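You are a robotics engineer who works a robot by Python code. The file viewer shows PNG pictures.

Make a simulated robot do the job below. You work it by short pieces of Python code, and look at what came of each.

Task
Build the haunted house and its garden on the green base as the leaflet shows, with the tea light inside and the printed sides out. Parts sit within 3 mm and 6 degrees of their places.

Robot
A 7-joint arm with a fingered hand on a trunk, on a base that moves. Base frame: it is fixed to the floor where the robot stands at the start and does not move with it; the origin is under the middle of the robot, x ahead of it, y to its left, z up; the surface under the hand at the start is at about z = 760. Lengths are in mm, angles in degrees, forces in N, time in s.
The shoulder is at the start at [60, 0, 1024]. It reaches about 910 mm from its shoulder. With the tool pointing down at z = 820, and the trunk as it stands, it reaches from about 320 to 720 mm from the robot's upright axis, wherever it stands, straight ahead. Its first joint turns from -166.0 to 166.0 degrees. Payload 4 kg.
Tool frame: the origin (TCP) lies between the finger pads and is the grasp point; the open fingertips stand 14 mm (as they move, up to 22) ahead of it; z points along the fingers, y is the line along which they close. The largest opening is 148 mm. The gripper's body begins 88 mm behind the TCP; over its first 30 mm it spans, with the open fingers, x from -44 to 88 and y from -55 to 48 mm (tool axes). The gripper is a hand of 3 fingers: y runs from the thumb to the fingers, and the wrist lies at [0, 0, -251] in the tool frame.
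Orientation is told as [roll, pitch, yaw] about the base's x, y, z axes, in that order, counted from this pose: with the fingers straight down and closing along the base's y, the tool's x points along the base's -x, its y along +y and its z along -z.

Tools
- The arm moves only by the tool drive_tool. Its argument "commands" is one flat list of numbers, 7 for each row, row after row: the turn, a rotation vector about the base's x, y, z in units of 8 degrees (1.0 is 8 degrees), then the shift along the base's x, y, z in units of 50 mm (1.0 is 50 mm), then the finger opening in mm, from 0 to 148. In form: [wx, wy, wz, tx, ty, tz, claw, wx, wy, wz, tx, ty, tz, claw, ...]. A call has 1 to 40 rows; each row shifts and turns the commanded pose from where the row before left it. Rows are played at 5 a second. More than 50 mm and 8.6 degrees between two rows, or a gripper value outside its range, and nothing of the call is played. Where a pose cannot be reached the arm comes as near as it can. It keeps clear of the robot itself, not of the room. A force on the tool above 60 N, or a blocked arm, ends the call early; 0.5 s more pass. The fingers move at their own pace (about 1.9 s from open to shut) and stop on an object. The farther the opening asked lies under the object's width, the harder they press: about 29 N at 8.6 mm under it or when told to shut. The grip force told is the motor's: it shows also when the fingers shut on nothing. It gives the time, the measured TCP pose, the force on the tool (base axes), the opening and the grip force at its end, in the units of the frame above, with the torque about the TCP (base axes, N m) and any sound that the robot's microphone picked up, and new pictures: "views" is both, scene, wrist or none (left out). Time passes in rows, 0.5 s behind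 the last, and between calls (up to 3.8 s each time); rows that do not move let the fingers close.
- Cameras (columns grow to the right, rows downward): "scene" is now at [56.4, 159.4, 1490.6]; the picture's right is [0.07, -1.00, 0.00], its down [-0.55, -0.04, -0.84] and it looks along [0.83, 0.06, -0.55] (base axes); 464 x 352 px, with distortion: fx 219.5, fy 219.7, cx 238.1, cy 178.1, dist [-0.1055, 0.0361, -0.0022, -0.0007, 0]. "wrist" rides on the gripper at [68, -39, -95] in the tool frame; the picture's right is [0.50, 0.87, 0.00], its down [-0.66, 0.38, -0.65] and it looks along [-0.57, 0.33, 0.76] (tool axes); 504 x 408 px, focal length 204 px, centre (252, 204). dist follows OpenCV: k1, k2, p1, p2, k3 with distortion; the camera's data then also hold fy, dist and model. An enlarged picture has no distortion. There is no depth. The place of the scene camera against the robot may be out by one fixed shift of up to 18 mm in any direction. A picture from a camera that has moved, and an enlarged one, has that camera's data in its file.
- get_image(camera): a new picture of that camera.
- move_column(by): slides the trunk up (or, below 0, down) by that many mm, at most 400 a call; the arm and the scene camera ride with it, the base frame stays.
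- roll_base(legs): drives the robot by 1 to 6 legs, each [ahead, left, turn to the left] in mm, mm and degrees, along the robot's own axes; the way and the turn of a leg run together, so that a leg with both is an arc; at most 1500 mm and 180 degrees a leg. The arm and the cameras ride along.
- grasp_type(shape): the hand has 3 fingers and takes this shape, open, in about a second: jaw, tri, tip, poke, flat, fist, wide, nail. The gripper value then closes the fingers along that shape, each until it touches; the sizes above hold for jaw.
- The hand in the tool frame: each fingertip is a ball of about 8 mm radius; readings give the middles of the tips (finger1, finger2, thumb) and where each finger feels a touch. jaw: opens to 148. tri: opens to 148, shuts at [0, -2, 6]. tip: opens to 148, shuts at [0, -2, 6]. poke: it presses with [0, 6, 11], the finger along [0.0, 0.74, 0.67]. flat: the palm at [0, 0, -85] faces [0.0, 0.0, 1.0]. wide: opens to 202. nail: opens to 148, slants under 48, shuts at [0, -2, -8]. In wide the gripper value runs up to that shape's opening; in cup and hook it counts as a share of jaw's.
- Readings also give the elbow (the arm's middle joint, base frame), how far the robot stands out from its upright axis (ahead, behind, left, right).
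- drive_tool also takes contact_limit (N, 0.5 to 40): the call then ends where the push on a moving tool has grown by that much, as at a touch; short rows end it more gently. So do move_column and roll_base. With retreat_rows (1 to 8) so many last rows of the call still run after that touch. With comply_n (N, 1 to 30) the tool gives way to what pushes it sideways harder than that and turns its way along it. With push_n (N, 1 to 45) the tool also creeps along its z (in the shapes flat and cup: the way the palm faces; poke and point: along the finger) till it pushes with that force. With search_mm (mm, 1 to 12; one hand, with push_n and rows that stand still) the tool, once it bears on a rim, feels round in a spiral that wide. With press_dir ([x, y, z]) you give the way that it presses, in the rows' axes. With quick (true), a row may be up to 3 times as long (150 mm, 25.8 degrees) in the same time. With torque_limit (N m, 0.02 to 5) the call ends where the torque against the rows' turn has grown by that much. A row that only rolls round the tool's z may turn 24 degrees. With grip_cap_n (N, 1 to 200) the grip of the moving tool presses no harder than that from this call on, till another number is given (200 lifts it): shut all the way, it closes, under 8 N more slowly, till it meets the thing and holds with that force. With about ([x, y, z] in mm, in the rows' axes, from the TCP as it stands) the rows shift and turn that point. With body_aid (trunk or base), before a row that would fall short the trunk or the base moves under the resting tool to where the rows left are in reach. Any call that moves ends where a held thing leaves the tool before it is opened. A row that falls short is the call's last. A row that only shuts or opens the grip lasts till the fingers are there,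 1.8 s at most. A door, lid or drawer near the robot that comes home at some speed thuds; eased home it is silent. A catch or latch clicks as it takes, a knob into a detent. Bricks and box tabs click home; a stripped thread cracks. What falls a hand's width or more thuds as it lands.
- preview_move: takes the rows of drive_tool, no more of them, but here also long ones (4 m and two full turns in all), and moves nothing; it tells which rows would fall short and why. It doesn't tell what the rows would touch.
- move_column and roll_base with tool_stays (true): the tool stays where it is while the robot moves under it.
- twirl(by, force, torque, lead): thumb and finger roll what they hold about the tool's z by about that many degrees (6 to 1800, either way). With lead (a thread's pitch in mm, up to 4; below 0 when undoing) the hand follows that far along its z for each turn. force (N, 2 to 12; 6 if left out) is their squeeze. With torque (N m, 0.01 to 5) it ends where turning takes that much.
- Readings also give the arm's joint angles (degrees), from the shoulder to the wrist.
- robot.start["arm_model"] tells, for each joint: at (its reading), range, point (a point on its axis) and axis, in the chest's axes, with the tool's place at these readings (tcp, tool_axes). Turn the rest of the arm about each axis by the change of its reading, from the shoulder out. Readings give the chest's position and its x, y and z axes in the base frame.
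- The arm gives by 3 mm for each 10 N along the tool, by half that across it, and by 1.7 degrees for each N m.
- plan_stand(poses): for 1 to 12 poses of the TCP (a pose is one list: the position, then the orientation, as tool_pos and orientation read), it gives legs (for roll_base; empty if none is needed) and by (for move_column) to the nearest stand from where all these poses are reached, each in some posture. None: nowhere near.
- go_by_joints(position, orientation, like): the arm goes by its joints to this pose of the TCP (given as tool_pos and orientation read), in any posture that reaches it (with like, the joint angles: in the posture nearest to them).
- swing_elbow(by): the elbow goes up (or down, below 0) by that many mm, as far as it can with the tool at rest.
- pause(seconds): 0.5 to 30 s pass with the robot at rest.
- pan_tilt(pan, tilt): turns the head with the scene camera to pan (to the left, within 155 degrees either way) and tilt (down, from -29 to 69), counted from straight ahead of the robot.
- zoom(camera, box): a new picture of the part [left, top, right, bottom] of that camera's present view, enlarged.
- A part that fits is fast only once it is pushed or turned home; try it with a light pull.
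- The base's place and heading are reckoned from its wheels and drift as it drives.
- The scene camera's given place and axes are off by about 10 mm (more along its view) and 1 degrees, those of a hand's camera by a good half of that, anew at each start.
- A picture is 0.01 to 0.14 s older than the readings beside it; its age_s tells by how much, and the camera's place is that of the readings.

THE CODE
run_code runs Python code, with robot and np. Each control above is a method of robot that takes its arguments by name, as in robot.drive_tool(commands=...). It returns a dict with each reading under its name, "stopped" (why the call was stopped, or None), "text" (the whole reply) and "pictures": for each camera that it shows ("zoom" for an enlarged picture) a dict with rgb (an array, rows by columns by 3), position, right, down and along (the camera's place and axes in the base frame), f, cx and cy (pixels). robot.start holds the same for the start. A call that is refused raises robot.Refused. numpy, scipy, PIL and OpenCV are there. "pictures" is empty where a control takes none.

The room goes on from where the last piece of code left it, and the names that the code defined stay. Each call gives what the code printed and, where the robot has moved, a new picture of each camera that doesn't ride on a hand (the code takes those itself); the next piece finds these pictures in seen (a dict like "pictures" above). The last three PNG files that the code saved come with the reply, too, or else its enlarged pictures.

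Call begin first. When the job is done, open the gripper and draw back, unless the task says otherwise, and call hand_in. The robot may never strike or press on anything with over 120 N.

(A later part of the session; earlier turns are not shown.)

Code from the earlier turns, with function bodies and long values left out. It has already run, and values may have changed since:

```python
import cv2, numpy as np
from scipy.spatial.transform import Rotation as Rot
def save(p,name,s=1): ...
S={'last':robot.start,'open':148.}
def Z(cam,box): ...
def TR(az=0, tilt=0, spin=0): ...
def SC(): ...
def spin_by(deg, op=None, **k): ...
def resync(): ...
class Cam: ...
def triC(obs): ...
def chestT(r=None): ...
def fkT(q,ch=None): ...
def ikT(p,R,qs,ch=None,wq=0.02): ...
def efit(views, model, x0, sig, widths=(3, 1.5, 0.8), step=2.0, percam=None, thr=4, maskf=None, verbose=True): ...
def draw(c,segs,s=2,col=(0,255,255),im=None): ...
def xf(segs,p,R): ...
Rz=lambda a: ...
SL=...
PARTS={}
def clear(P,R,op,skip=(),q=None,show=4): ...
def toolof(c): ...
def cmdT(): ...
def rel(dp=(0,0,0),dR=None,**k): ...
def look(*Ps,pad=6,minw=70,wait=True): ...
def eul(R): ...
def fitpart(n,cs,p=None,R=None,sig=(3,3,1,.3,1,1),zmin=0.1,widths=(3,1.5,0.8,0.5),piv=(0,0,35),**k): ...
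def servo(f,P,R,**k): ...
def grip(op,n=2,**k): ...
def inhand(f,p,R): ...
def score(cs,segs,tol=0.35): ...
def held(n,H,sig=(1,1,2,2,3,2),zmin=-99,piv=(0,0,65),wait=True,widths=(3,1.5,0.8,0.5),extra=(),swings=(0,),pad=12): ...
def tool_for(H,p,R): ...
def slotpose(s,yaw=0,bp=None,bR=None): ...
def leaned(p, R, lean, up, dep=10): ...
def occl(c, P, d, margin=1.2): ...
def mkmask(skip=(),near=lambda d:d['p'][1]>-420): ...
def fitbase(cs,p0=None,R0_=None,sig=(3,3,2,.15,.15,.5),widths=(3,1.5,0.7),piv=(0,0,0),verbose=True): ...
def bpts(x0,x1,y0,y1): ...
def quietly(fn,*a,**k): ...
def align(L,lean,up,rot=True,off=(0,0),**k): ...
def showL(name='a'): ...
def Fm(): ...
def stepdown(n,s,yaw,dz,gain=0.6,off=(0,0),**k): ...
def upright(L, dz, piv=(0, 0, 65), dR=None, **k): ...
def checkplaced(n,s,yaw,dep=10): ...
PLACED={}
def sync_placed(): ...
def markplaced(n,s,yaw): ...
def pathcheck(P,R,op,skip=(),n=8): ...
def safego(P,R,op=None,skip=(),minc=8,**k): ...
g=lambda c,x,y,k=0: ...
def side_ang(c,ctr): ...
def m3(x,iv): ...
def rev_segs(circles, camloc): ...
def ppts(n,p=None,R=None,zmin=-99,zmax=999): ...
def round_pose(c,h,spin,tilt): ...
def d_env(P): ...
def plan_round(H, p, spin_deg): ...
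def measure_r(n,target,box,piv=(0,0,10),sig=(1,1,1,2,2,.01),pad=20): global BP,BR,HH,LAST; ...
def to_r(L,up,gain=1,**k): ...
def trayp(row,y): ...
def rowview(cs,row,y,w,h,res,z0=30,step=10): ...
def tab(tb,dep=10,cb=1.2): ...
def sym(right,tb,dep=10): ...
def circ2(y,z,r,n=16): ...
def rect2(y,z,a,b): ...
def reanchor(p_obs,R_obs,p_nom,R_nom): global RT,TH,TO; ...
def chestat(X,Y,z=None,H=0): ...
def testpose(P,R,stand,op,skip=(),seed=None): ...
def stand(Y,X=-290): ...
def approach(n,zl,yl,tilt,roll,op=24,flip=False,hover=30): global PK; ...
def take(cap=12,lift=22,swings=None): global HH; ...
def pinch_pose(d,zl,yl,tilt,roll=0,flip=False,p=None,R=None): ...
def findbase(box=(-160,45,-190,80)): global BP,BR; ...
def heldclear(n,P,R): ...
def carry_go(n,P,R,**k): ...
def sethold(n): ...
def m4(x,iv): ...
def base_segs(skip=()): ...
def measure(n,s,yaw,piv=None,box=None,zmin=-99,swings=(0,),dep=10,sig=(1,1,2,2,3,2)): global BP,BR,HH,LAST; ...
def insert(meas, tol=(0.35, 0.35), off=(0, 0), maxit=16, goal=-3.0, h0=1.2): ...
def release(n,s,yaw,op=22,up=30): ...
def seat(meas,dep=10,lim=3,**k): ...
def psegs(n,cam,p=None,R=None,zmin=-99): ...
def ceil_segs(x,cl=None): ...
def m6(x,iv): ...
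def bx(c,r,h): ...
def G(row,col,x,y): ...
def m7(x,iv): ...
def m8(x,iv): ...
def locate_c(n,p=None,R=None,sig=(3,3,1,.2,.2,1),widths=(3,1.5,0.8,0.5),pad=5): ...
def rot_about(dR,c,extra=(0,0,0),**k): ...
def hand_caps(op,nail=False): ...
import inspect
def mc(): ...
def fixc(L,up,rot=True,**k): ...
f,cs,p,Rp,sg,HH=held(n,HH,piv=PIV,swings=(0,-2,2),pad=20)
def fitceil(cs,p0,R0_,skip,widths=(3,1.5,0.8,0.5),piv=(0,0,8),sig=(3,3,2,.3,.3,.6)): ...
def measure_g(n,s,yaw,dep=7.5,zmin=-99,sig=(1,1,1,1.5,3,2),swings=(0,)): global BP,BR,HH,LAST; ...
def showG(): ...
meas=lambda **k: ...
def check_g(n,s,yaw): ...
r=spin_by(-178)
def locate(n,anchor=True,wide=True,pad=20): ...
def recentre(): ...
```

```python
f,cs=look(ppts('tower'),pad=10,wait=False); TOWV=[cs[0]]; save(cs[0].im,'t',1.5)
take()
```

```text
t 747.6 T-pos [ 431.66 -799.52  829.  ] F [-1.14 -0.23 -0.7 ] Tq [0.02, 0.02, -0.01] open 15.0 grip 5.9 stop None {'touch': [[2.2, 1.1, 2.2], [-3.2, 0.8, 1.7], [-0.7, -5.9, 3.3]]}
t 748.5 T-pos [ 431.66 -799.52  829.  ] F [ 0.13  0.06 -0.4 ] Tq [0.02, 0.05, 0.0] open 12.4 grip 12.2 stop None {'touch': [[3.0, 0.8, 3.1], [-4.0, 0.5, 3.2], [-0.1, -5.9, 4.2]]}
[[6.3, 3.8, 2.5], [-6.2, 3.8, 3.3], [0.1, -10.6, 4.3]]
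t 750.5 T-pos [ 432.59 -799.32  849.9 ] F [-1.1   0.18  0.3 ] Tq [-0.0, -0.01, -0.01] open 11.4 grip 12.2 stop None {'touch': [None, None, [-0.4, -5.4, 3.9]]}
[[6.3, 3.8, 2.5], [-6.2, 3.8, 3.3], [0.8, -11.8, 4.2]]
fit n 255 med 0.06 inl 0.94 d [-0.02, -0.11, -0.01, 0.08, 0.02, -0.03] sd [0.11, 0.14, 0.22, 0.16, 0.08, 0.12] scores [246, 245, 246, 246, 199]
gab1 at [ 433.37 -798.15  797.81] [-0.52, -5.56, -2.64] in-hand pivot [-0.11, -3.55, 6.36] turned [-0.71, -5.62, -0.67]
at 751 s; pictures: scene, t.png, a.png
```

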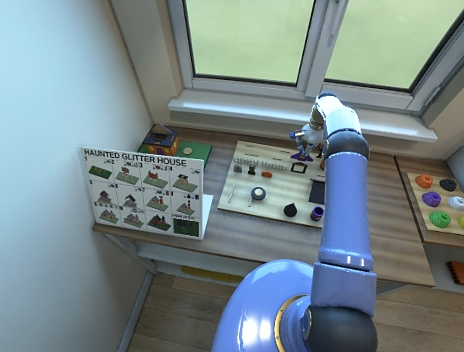

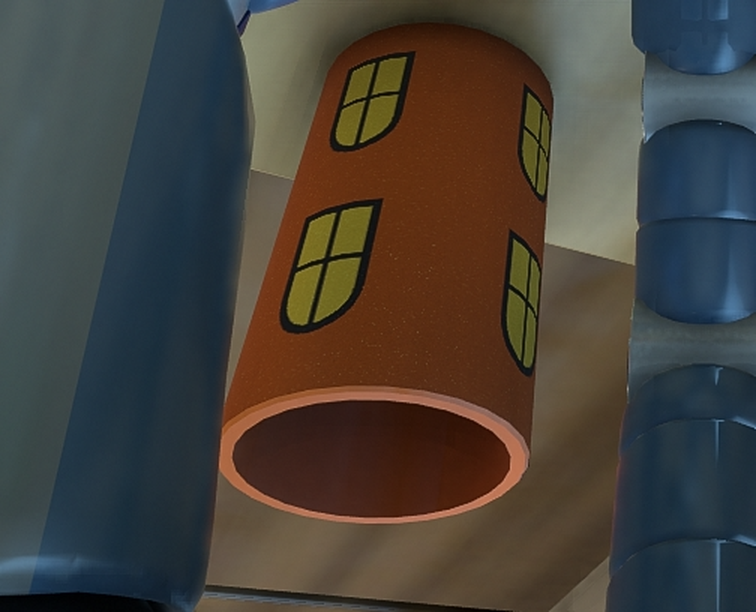

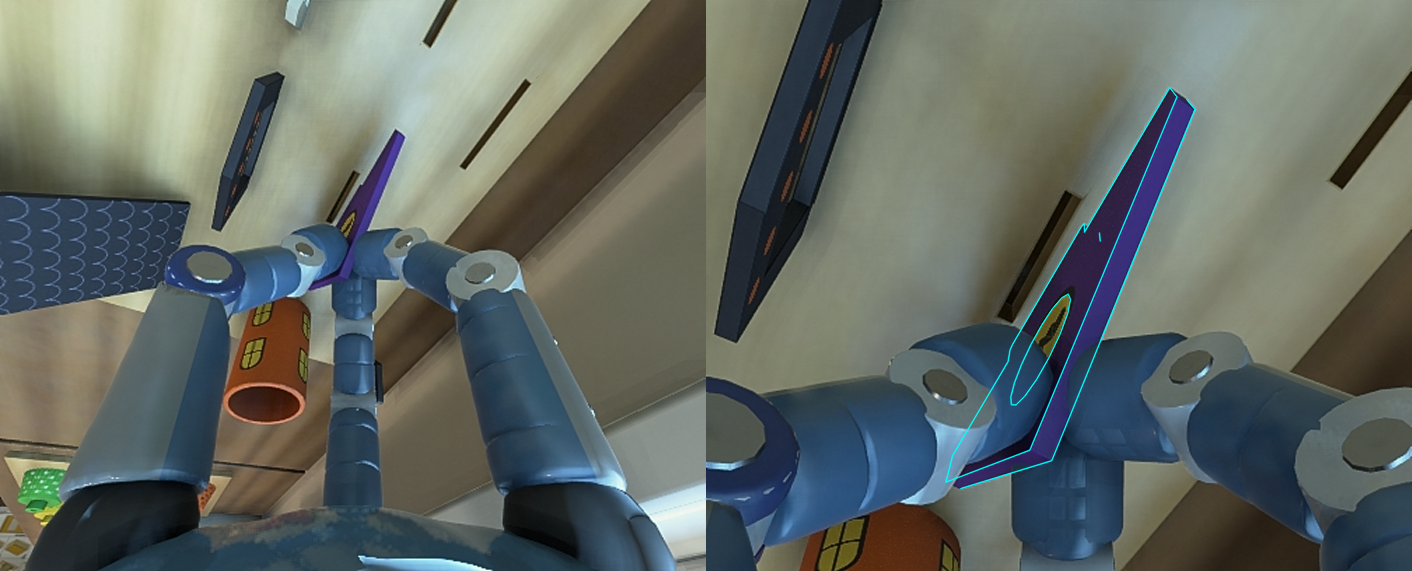

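```python
n='gab1'; PIV=(0,0,46)
rel([-8,0,85],step=15,quiet=True)
carry_go(n,[330,-790,985],TR(0,0,-90))
stand(-372,-289); resync()
f,cs,p,Rp,sg,HH=held(n,HH,piv=PIV,swings=(0,-2,2),pad=20)
carry_go(n,[330,-230,985],TR(0,0,-90)); sethold(n)
save(findbase(),'b')
ps,Rs=slotpose('gabF',0); ps=ps+[0,0,78]
for lean in (0,2,4):
    P,R=tool_for(HH,*leaned(ps,Rs,lean,2,7.5)); q,e=ikT(P,R,[-15,70,3,30,2,75,15]); J=fkT(q)[2]; print(lean,P,q.round(0),round(e,1),np.linalg.norm(J[5]-J[1]),clear(P,R,20,[n]))
```

```text
robot (array([-311.33, -793.21]), np.float64(-0.15584397722747667)) stop None [662.0, 338.0, 338.0, 315.0] tool [ 301.52 -790.61  985.1 ]
robot (array([-317.33, -371.46]), np.float64(0.04415602277252617)) stop None [662.0, 338.0, 338.0, 328.0] tool [ 296.12 -368.96  984.9 ]
robot (array([-288.27, -373.08]), np.float64(0.04415602277252617)) stop None [662.0, 312.0, 338.0, 328.0] tool [ 323.12 -368.35  985.  ]
fit n 257 med 0.03 inl 0.91 d [0.08, -0.25, -0.04, 0.28, 0.06, 0.15] sd [0.1, 0.15, 0.22, 0.16, 0.08, 0.1] scores [200, 199, 237]
gab1 at [ 324.6  -371.72  931.95] [-4.42, -4.05, 0.08] in-hand pivot [-0.06, -3.19, 6.31] turned [-0.26, -1.14, 0.08]
base [ 396.01 -164.09  779.64] [0.08, 0.07, -0.2] score 611 611
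reanchor [0.36 2.41] -0.15 robot (array([-288.29, -377.34]), np.float64(0.1969493305849852))
0 [ 375.34 -166.92  919.69] [-16.  68.   3.  32.   3.  82.  17.] 0.0 654.0530160435732 [(24.5, 'gab2', 7), (45.7, 'ceil', 6), (49.4, 'front', 0), (59.7, 'sideA', 6)]
2 [ 373.26 -166.92  919.78] [-16.  64.   3.  41.   2.  76.  17.] 0.0 643.8613806171595 [(26.5, 'gab2', 7), (46.1, 'ceil', 6), (48.8, 'front', 0), (60.0, 'sideA', 6)]
4 [ 371.18 -166.92  919.8 ] [-16.  61.   3.  47.   2.  71.  17.] 0.0 633.6323691184087 [(28.5, 'gab2', 7), (46.4, 'ceil', 6), (48.3, 'front', 0), (60.3, 'sideA', 6)]
at 762 s; pictures: scene, b.png
```

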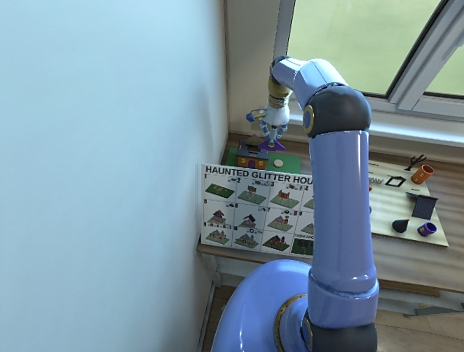

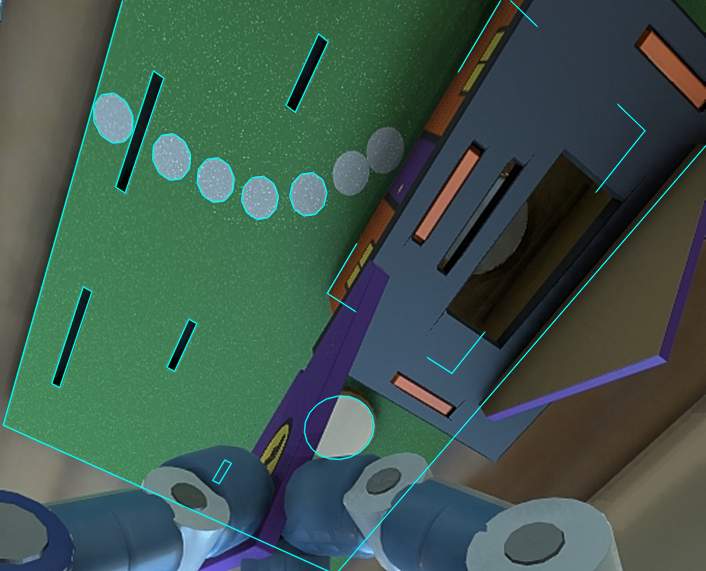

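```python
P,R=tool_for(HH,*leaned(ps+[-10,0,0],Rs,1,25,7.5))
carry_go(n,P,R,step=15,astep=3); sethold(n); print(S['last']['joint angles'],chestT()[0])
f,cs=look(ppts('ceil'),pad=15); cp,cR,csg=fitceil(cs,PARTS['ceil']['p'],PARTS['ceil']['R'],[],widths=(4,3,1.5,0.8)); print(cp,eul(cR))
BR=Rz(eul(cR)[2]); BP=cp-BR@[0,0,70]; sync_placed()
meas=lambda **k:measure_g(n,'gabF',0,**k)
L=meas(); align(L,0.5,5,off=(-2,0),contact_limit=3)
L=meas(); align(L,0.5,3,contact_limit=3)
L=meas(); showG(); print(S['last']['joint angles'])
```

```text
[-15.9, 61.2, 3.2, 42.6, 2.4, 78.1, 17.1] [-288.93 -376.47 1102.2 ]
 fit n 331 med 0.16 inl 0.65 d [0.15, 0.35, -1.97, 0.55, -0.28, 0.57] sd [0.05, 0.03, 0.19, 0.1, 0.19, 0.05]
[ 395.84 -166.08  848.17] [0.55, -0.28, 0.52]
tab [-10.06, -0.3, 26.12] ang [-0.6, -1.1, -0.6] | n 261 med 0.04 inl 0.91 [0.08, -3.19, 6.19] turned [-0.06, -0.25, -0.11] | n 334 med 0.14 inl 0.69 F [-0.26  0.28 -0.51]
tab [-1.19, 0.92, 5.1] ang [0.2, -0.6, 0.5] | n 260 med 0.04 inl 0.87 [0.01, -3.13, 6.33] turned [0.14, -0.05, 0.1] | n 314 med 0.06 inl 0.82 F [-0.16  0.07 -0.44]
tab [-0.18, -0.07, 2.86] ang [0.4, -0.7, -0.3] | n 266 med 0.06 inl 0.81 [0.17, -3.24, 6.03] turned [-0.12, 0.02, -0.16] | n 336 med 0.09 inl 0.67 F [-0.34 -0.43 -0.38]
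[-15.5, 66.7, 3.4, 35.6, 2.7, 80.0, 16.6]
at 768 s; pictures: scene, a.png
```

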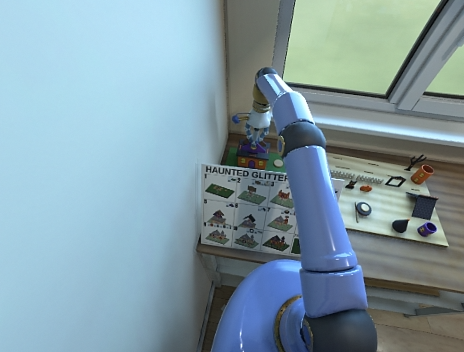

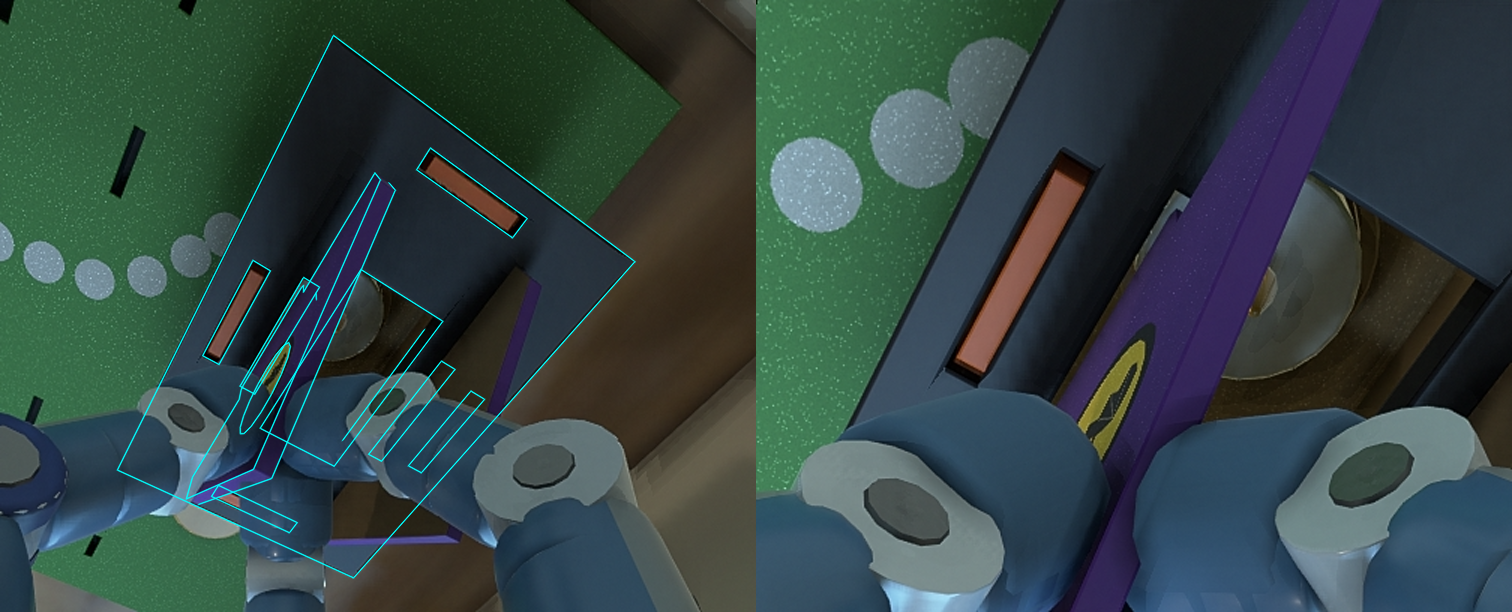

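```python
TG=(.2,.1,.1,.2,2,.5)
meas=lambda **k:measure_g(n,'gabF',0,**{'sig':TG,**k})
ok=insert(meas,tol=(0.45,0.5))
if ok:
    r=rel([0,0,-(LAST['e'][2]+7.5+2)],step=0.75,contact_limit=3)
    L=meas(zmin=0,sig=(1,1,1,1,3,1))
showG()
```

```text
tab [0.24, -0.07, 1.57] ang [0.0, -0.4, -0.3] | n 260 med 0.07 inl 0.90 [0.21, -3.26, 5.99] turned [-0.2, 0.01, -0.12] | n 341 med 0.08 inl 0.77 F [ 0.13  0.19 -0.24]
tab [0.01, -0.32, -1.31] ang [-0.1, 0.1, -0.3] | n 262 med 0.08 inl 0.92 [0.26, -3.29, 5.97] turned [-0.09, 0.57, -0.05] | n 315 med 0.05 inl 0.77 F [-0.25 -0.08  0.01]
tab [0.16, -0.26, -3.43] ang [0.4, 0.0, -0.1] | n 264 med 0.08 inl 0.87 [0.42, -3.27, 5.98] turned [0.63, 0.07, 0.25] | n 336 med 0.06 inl 0.77 F [ 0.06 -0.2  -0.27]
IN
t 773.8 T-pos [ 374.82 -167.87  910.  ] F [ 0.15 -0.16  2.1 ] Tq [0.0, 0.0, 0.0] open 10.3 grip 12.1 stop None {'touch': [None, None, [0.0, -5.8, 3.9]]}
tab [0.38, -0.18, -13.37] ang [0.6, 0.4, -0.4] | n 207 med 0.12 inl 0.78 [-0.96, -1.65, 12.21] turned [-0.0, 0.44, -0.17] | n 334 med 0.09 inl 0.74 F [-0.1   0.09  2.79]
at 774 s; pictures: scene, a.png
```

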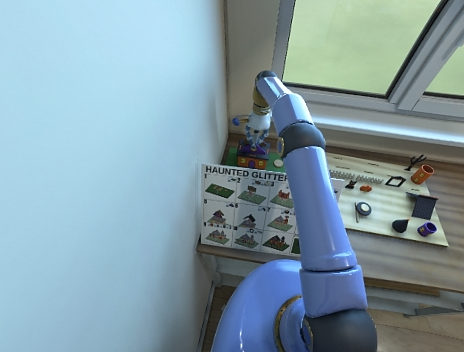

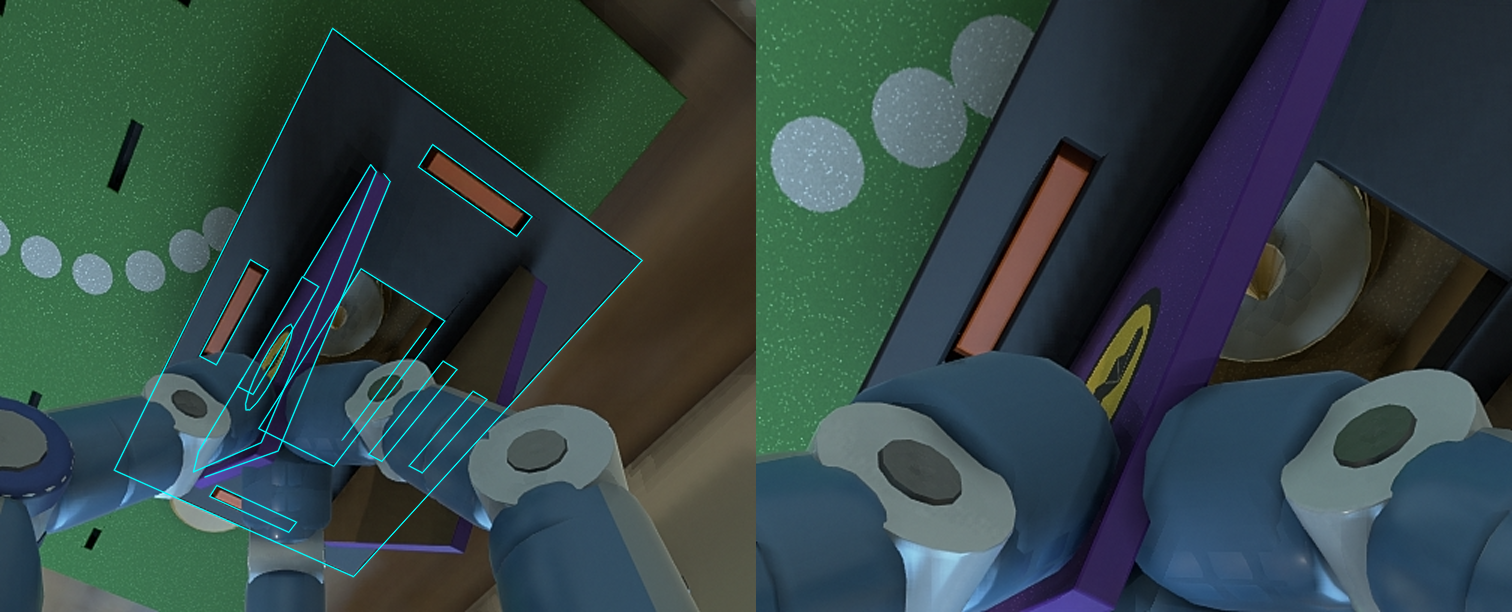

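```python
rel([0,0,0.7],quiet=True); grip(20,3)
rel([0,0,30],step=6,contact_limit=4)
f,cs=check_g('gab1','gabF',0)
```

```text
t 776.3 T-pos [ 374.35 -167.7   907.9 ] F [-0.77  0.81 -0.1 ] Tq [-0.01, 0.01, 0.04] open 20.3 grip 0.1 stop None {}
t 777.8 T-pos [ 374.05 -168.55  938.9 ] F [0.13 0.38 0.8 ] Tq [0.03, 0.01, 0.03] open 20.7 grip 0.1 stop None {}
 fit n 380 med 0.09 inl 0.69 d [-0.81, -1.02, -0.15, -0.2, -0.23, -0.18] sd [0.04, 0.04, 0.16, 0.11, 0.15, 0.05]
 fit n 241 med 0.04 inl 0.92 d [-0.02, -0.08, 0.02, -0.14, -0.03, 0.0] sd [0.08, 0.12, 0.29, 0.22, 0.08, 0.09]
placed gab1 [-0.48, 0.02, 0.87] [0.11, 0.23, 0.08]
at 778 s; pictures: scene, a.png
```

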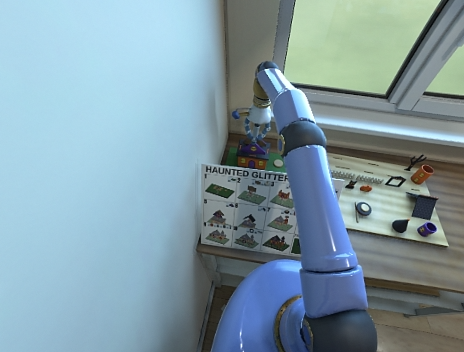

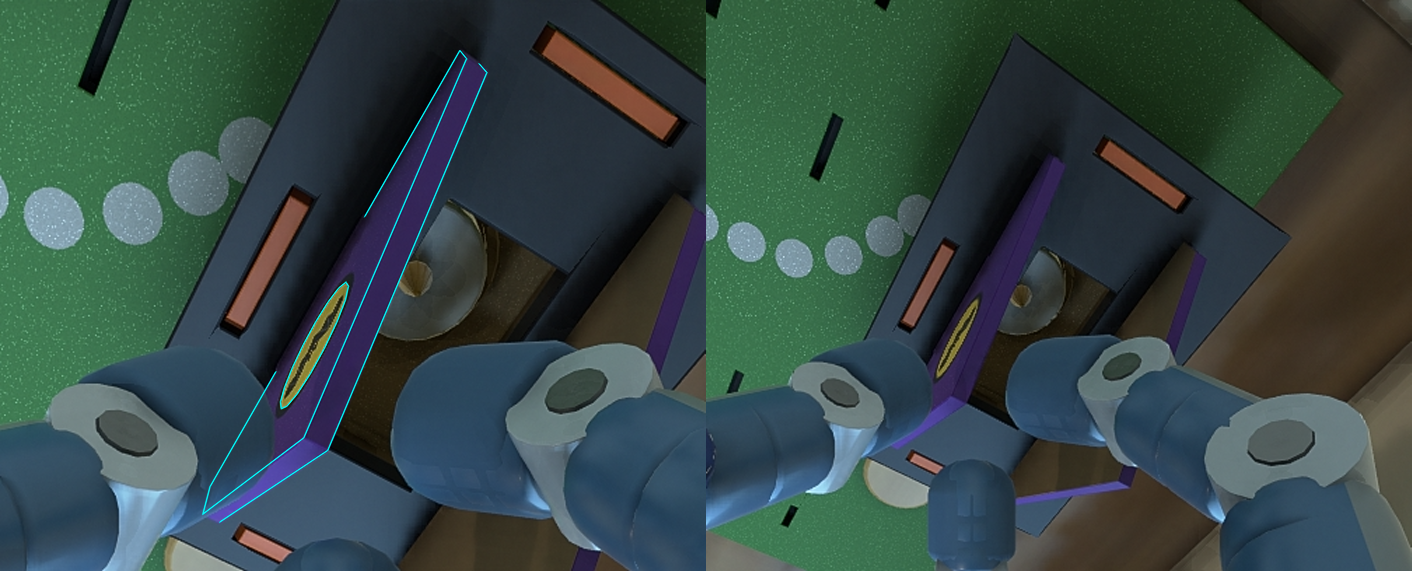

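```python
safego([350,-180,960],TR(0,3,-90),step=15,minc=5)
safego([270,-215,935],TR(0,18,-90),step=20,astep=4)
f,cs=check_g('gab1','gabF',0)
safego([330,-480,975],TR(0,5,-90),step=30)
s=SC(); save(s,'s',2)
```

```text
fit n 319 med 0.05 inl 0.96 d [-0.54, -1.33, 0.64, 0.12, 0.36, -0.02] sd [0.3, 0.1, 0.31, 0.1, 0.12, 0.06]
 fit n 211 med 0.03 inl 0.97 d [0.0, 0.02, 0.0, -0.07, -0.1, -0.07] sd [0.28, 0.08, 0.28, 0.15, 0.26, 0.19]
placed gab1 [0.09, -0.04, -0.19] [-0.1, -0.01, -0.04]
at 784 s; pictures: scene, a.png, s.png
```

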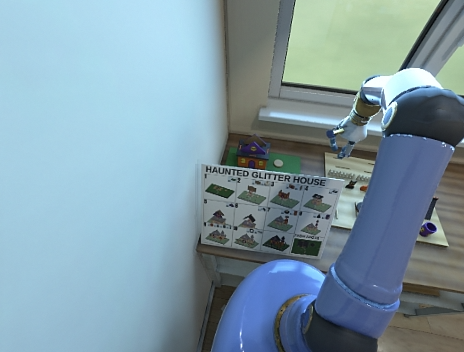

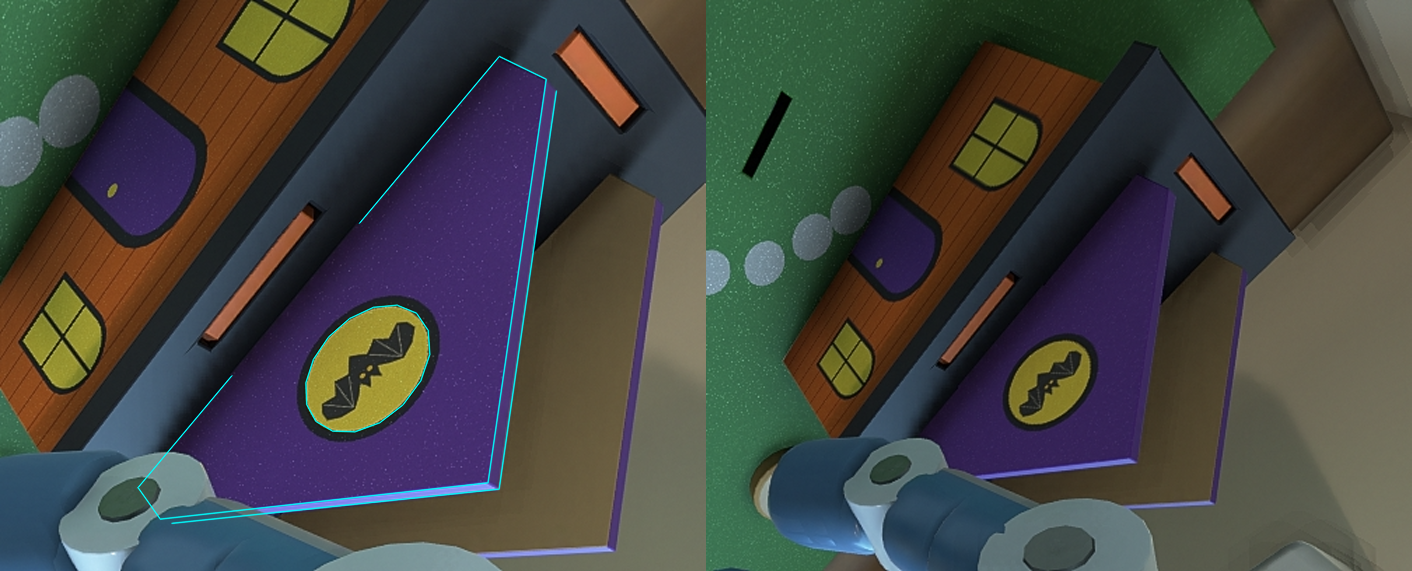

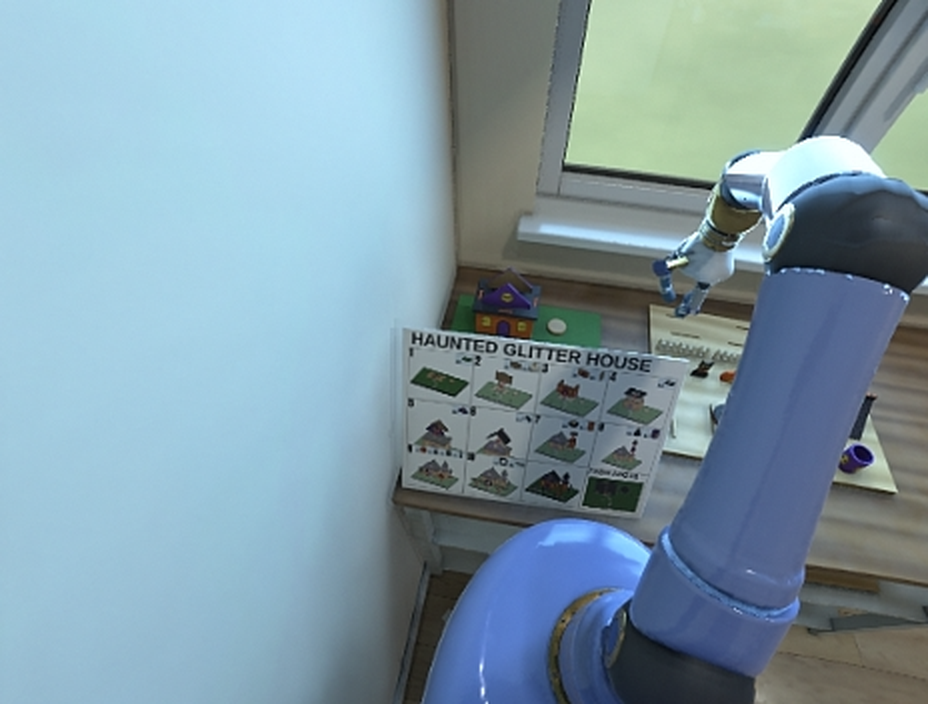

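```python
a=Z('scene',[200,196,268,248])['rgb']; b=Z('scene',[262,205,330,257])['rgb']
save(np.hstack([a,b]),'a',2)
for nm in ('lv','sv','ws'):
    v=globals()[nm]; print(nm,len(v),type(v[0]))
```

```text
lv 2 <class 'dict'>
sv 3 <class 'dict'>
ws 6 <class 'numpy.ndarray'>
at 784 s; pictures: a.png
```

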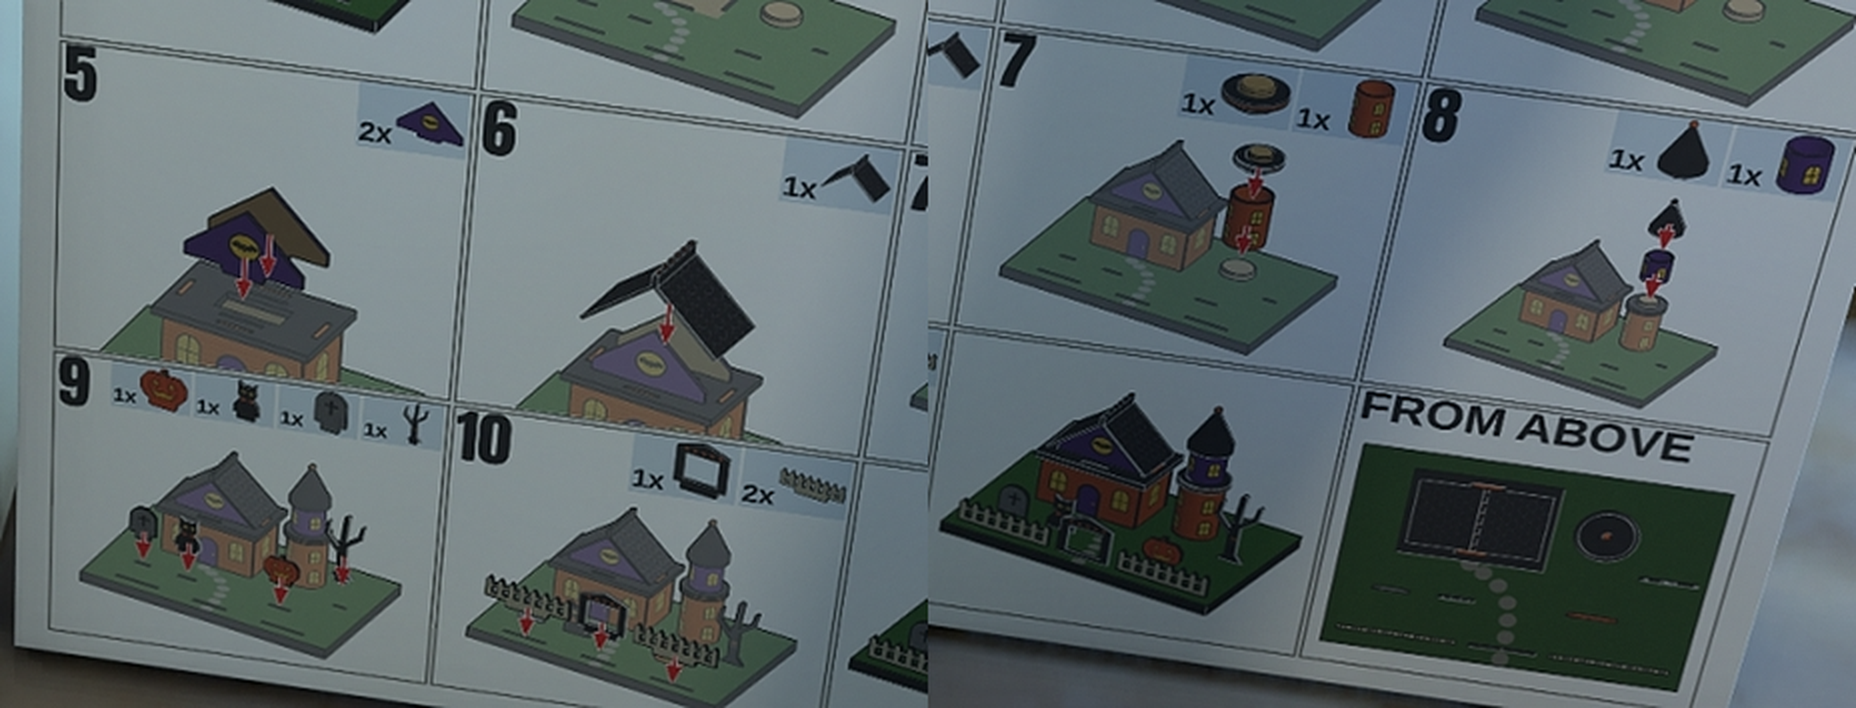

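```python
print(S['last']['trunk travel left (down, up)'])
safego([330,-400,975],TR(0,5,-90),op=70)
stand(-830,-293); resync()
safego([330,-790,900],TR(0,0,-90),step=25)
f,cs,p,Rp,sg=locate('gate'); d=PARTS['gate']; reanchor(p,d['R'],d['p'],d['R'])
RV=[]
for P_,R_ in (([300,-790,880],TR(0,0,-90)),([280,-770,835],TR(-90,20,-120)),([275,-860,885],TR(0,0,-90))):
    safego(P_,R_,step=20); f,cs=look(ppts('roof'),pad=8); RV.append((f,cs[0]))
save(np.hstack([c.im for f,c in RV]),'a',1.3)
```

```text
[-537.0, 53.0]
robot (array([-311.44, -377.06]), np.float64(-0.10305066941501195)) stop None [661.0, 334.0, 338.0, 328.0] tool [ 307.54 -404.19  974.8 ]
robot (array([-312.6 , -840.53]), np.float64(-0.3030506694150148)) stop None [661.0, 334.0, 338.0, 303.0] tool [ 307.45 -870.6   973.7 ]
robot (array([-292.71, -827.02]), np.float64(0.29694933058499373)) stop None [661.0, 330.0, 338.0, 300.0] tool [ 327.61 -856.33  974.5 ]
gate seen at [ 370.24 -790.9   776.43] [0.14, 0.19, -2.12] off [-5.2  -4.31  1.33]  fit n 281 med 0.05 inl 0.99 d score 275
reanchor [-5.2  -4.31] -0.0 robot (array([-287.38, -822.65]), np.float64(0.29694933058499373))
NOT GOING [275, -860, 885] [('roof', (-4.8, 6)), ('gate', (40.1, 4)), ('purple', (63.3, 0))] 0.0 [ 4.65 39.92  0.48 94.4  -0.42 45.68 -3.87]
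Traceback (most recent call last):
  File "code143", line 8, in <module>
    safego(P_,R_,step=20); f,cs=look(ppts('roof'),pad=8); RV.append((f,cs[0]))
    ~~~~~~^^^^^^^^^^^^^^^
  File "code66", line 13, in safego
    if w[0][1][0]<minc or e>1: print('NOT GOING',P,w,e,q); raise RuntimeError('unsafe')
                                                           ^^^^^^^^^^^^^^^^^^^^^^^^^^^^
RuntimeError: unsafe
at 796 s; pictures: scene, 1565_zoom.png, 1569_zoom.png, 1573_zoom.png
```

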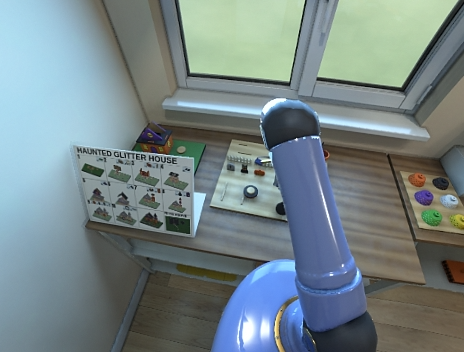

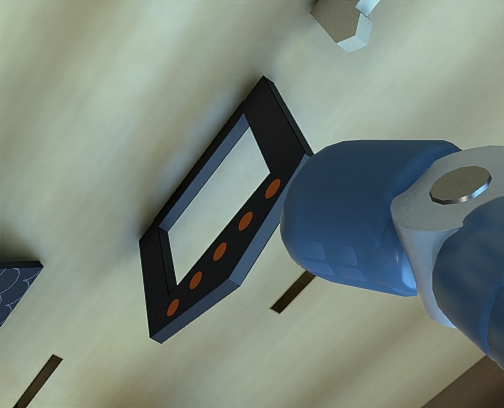

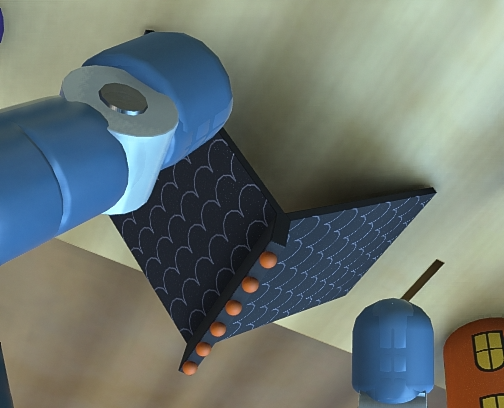

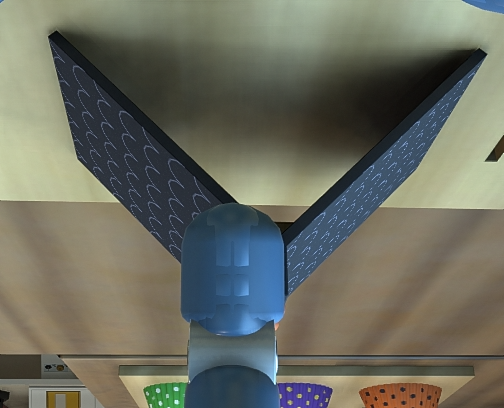

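```python
safego([280,-770,890],TR(0,0,-90),step=20)
for P_,R_ in (([275,-850,890],TR(0,0,-90)),([330,-860,895],TR(0,0,-60)),([240,-830,880],TR(0,0,-110))):
    safego(P_,R_,step=20); f,cs=look(ppts('roof'),pad=8); RV.append((f,cs[0]))
save(np.hstack([c.im for f,c in RV[2:]]),'a',1.3)
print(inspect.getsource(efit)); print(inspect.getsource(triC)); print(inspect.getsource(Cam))
```

```text
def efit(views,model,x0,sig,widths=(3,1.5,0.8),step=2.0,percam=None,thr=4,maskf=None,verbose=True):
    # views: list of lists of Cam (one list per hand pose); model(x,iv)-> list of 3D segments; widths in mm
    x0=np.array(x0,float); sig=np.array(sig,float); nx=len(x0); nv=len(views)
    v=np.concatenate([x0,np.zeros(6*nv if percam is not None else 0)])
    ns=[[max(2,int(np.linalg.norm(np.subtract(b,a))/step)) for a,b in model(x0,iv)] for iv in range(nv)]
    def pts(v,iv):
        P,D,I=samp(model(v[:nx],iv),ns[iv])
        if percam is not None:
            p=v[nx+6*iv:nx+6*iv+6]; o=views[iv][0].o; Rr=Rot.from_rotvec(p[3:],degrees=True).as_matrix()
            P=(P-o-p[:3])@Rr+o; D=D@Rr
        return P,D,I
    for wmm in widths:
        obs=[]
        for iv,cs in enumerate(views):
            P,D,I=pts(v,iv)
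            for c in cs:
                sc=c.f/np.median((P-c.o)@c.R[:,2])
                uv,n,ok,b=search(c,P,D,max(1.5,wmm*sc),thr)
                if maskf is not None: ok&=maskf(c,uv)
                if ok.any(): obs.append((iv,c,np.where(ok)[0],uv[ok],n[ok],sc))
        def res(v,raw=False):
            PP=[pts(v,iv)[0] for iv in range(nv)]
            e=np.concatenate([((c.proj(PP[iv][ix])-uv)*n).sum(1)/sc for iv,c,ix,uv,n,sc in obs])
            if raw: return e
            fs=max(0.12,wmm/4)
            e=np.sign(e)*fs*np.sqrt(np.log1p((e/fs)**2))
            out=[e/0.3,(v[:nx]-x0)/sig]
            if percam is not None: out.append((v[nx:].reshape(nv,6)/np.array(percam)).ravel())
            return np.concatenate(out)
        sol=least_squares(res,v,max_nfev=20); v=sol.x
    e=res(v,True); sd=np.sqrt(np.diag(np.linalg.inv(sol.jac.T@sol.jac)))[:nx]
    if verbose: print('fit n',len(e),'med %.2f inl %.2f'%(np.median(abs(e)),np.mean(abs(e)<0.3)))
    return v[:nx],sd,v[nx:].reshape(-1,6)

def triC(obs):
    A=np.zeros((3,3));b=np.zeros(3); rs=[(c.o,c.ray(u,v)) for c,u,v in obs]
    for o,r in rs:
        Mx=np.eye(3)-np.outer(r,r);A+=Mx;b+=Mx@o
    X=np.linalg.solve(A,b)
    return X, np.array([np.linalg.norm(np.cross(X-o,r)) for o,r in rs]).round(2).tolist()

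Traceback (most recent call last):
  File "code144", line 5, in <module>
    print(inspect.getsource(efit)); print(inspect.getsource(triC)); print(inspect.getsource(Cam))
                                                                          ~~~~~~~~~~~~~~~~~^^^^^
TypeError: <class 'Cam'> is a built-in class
at 804 s; pictures: scene, a.png
```

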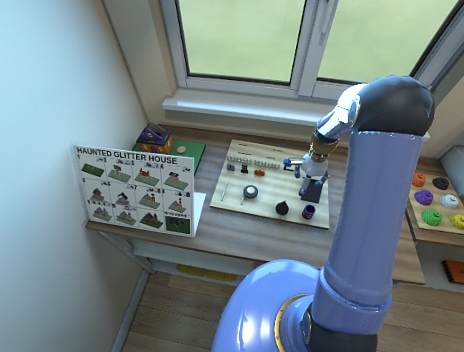

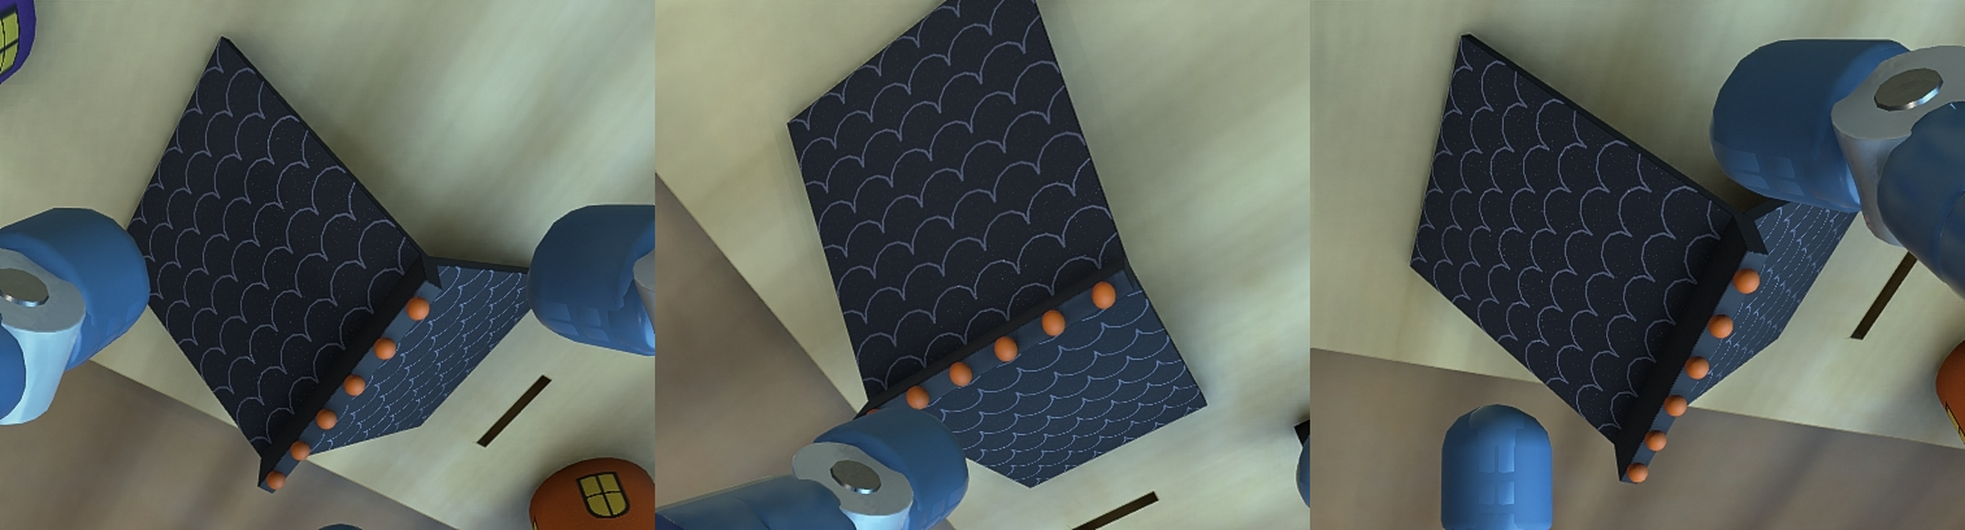

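```python
def roof_prof(w,k,b,zb): return np.array([(0,w-k),(w-k,0),(w,k),(b,w+k-b),(b,zb),(-b,zb),(-b,w+k-b),(-w,k),(-w+k,0)],float)
def prism_edges(prof,Ln,cl,sub=8.0):
    # returns list of (i,kind,sx,t0,t1) for visible sub-edges
    m=len(prof); nrm=[]; A=0.5*np.sum(prof[:,0]*np.roll(prof[:,1],-1)-np.roll(prof[:,0],-1)*prof[:,1])
    for i in range(m):
        d=prof[(i+1)%m]-prof[i]; nn=np.array([d[1],-d[0]])*np.sign(A); nn/=np.linalg.norm(nn); nrm.append(nn)
    vis=[(cl[1:]-prof[i])@nrm[i]>0 for i in range(m)]; out=[]
    for i in range(m):
        for sx in (-1,1):
            if vis[i] or cl[0]*sx>Ln/2:
                k=max(1,int(round(np.linalg.norm(prof[(i+1)%m]-prof[i])/sub))); out+=[(i,'e',sx,j/k,(j+1)/k) for j in range(k)]
        d=prof[(i+1)%m]-prof[i]; convex=nrm[i-1]@d<0
        if (vis[i] or vis[i-1]) if convex else (vis[i] and vis[i-1]):
            k=int(round(Ln/sub)); out+=[(i,'l',0,j/k,(j+1)/k) for j in range(k)]
    sg=prism_build(prof,Ln,out); M=sg.mean(1); r=cl-M; r/=np.linalg.norm(r,axis=1,keepdims=True); ts=np.arange(1.0,130,1.0)
    X=(M[:,None]+ts[None,:,None]*r[:,None]).reshape(-1,3)
    from matplotlib.path import Path as MP
    ins=(MP(prof).contains_points(X[:,1:])&(abs(X[:,0])<Ln/2)).reshape(len(M),-1).any(1)
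    return [o for o,h in zip(out,ins) if not h]
def prism_build(prof,Ln,E):
    m=len(prof); sg=[]
    for i,kind,sx,t0,t1 in E:
        if kind=='e': a=np.r_[sx*Ln/2,prof[i]]; b=np.r_[sx*Ln/2,prof[(i+1)%m]]
        else: a=np.r_[-Ln/2,prof[i]]; b=np.r_[Ln/2,prof[i]]
        sg.append((a+t0*(b-a),a+t1*(b-a)))
    return np.array(sg)
try:
    import matplotlib.path
except Exception as ex:
    print('no mpl')
    def _inside(prof,Q):
        ins=np.zeros(len(Q),bool); m=len(prof)
        for i in range(m):
            a,b=prof[i],prof[(i+1)%m]
            if a[1]!=b[1]: ins^=((a[1]>Q[:,1])!=(b[1]>Q[:,1]))&(Q[:,0]<a[0]+(Q[:,1]-a[1])*(b[0]-a[0])/(b[1]-a[1]))
        return ins
    src=inspect.getsource(prism_edges).replace("    from matplotlib.path import Path as MP\n","").replace("MP(prof).contains_points(X[:,1:])","_inside(prof,X[:,1:])"); exec(src)
def ball_segs(cs_,r,cl,n=10):
    sg=[]
    for c in cs_:
        v=cl-c; D=np.linalg.norm(v); v/=D; a=np.cross(v,[0.3,0.5,0.8]); a/=np.linalg.norm(a); b=np.cross(v,a)
        pts=[c+r*(np.cos(t)*a+np.sin(t)*b)/np.cos(np.pi/n/1.4) for t in np.arange(n)*2*np.pi/n]; sg+=[(pts[i],pts[(i+1)%n]) for i in range(n)]
    return np.array(sg)
x0=np.array([284,-873.8,775.3,86.2,72,61,2.1,2.5,72,73.5,2.4,12])
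def rmodel(x,iv,E=None):
    p=x[:3]; R=Rz(x[3]); prof=roof_prof(*x[5:9]); cl=(RV[iv][1].o-p)@R
    bs=ball_segs([np.array([(j-2.5)*x[11],0,x[9]]) for j in range(6)],x[10],cl)
    return xf(np.vstack([prism_build(prof,x[4],EE[iv]),bs]),p,R)
for it in range(2):
    EE=[prism_edges(roof_prof(*x0[5:9]),x0[4],(c.o-x0[:3])@Rz(x0[3])) for f,c in RV]
    x0,sd,pc=efit([[c] for f,c in RV],rmodel,x0,[4,4,0.5,2,2,2,.6,1,2,2,.5,.5],widths=(4,2.5,1.5,0.8) if it==0 else (1.5,0.8,0.5),percam=[1,1,1,.1,.1,.2],step=2,thr=3)
    print(x0,sd); print(pc)
save(np.vstack([np.hstack([draw(RV[i][1],rmodel(x0,i),1.3) for i in (0,1,2)]),np.hstack([draw(RV[i][1],rmodel(x0,i),1.3) for i in (3,4,4)])]),'a')
```

```text
no mpl
fit n 1934 med 0.19 inl 0.65
[ 285.76 -873.14  775.79   85.95   72.58   60.2     0.01    2.43   66.45   71.      1.97   12.02] [0.5  0.6  0.46 0.09 0.24 0.19 0.03 0.04 0.27 0.23 0.03 0.05]
[[ 2.55  2.75 -0.67  0.21  0.09 -0.26]
 [-0.82  1.01 -1.75 -0.04  0.36 -0.18]
 [-2.37 -0.33 -3.05 -0.13 -0.27  0.11]
 [ 1.05 -1.2   3.3   0.05  0.24 -0.06]
 [-0.51 -2.28  0.24  0.16  0.46  0.31]]
fit n 1726 med 0.11 inl 0.80
[ 285.88 -872.74  775.98   86.25   72.81   59.87   -0.02    2.36   67.01   71.48    1.49   11.92] [0.5  0.6  0.46 0.09 0.24 0.19 0.03 0.03 0.25 0.23 0.03 0.05]
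[[-0.24  1.13  1.55 -0.04 -0.04 -0.07]
 [-0.22 -0.5  -0.65 -0.09  0.08  0.06]
 [ 0.93 -0.74 -1.75  0.06  0.17 -0.25]
 [ 1.01 -1.1  -1.35  0.01 -0.    0.26]
 [-1.49  1.16  1.46 -0.06 -0.06 -0.07]]
at 804 s; pictures: a.png
```

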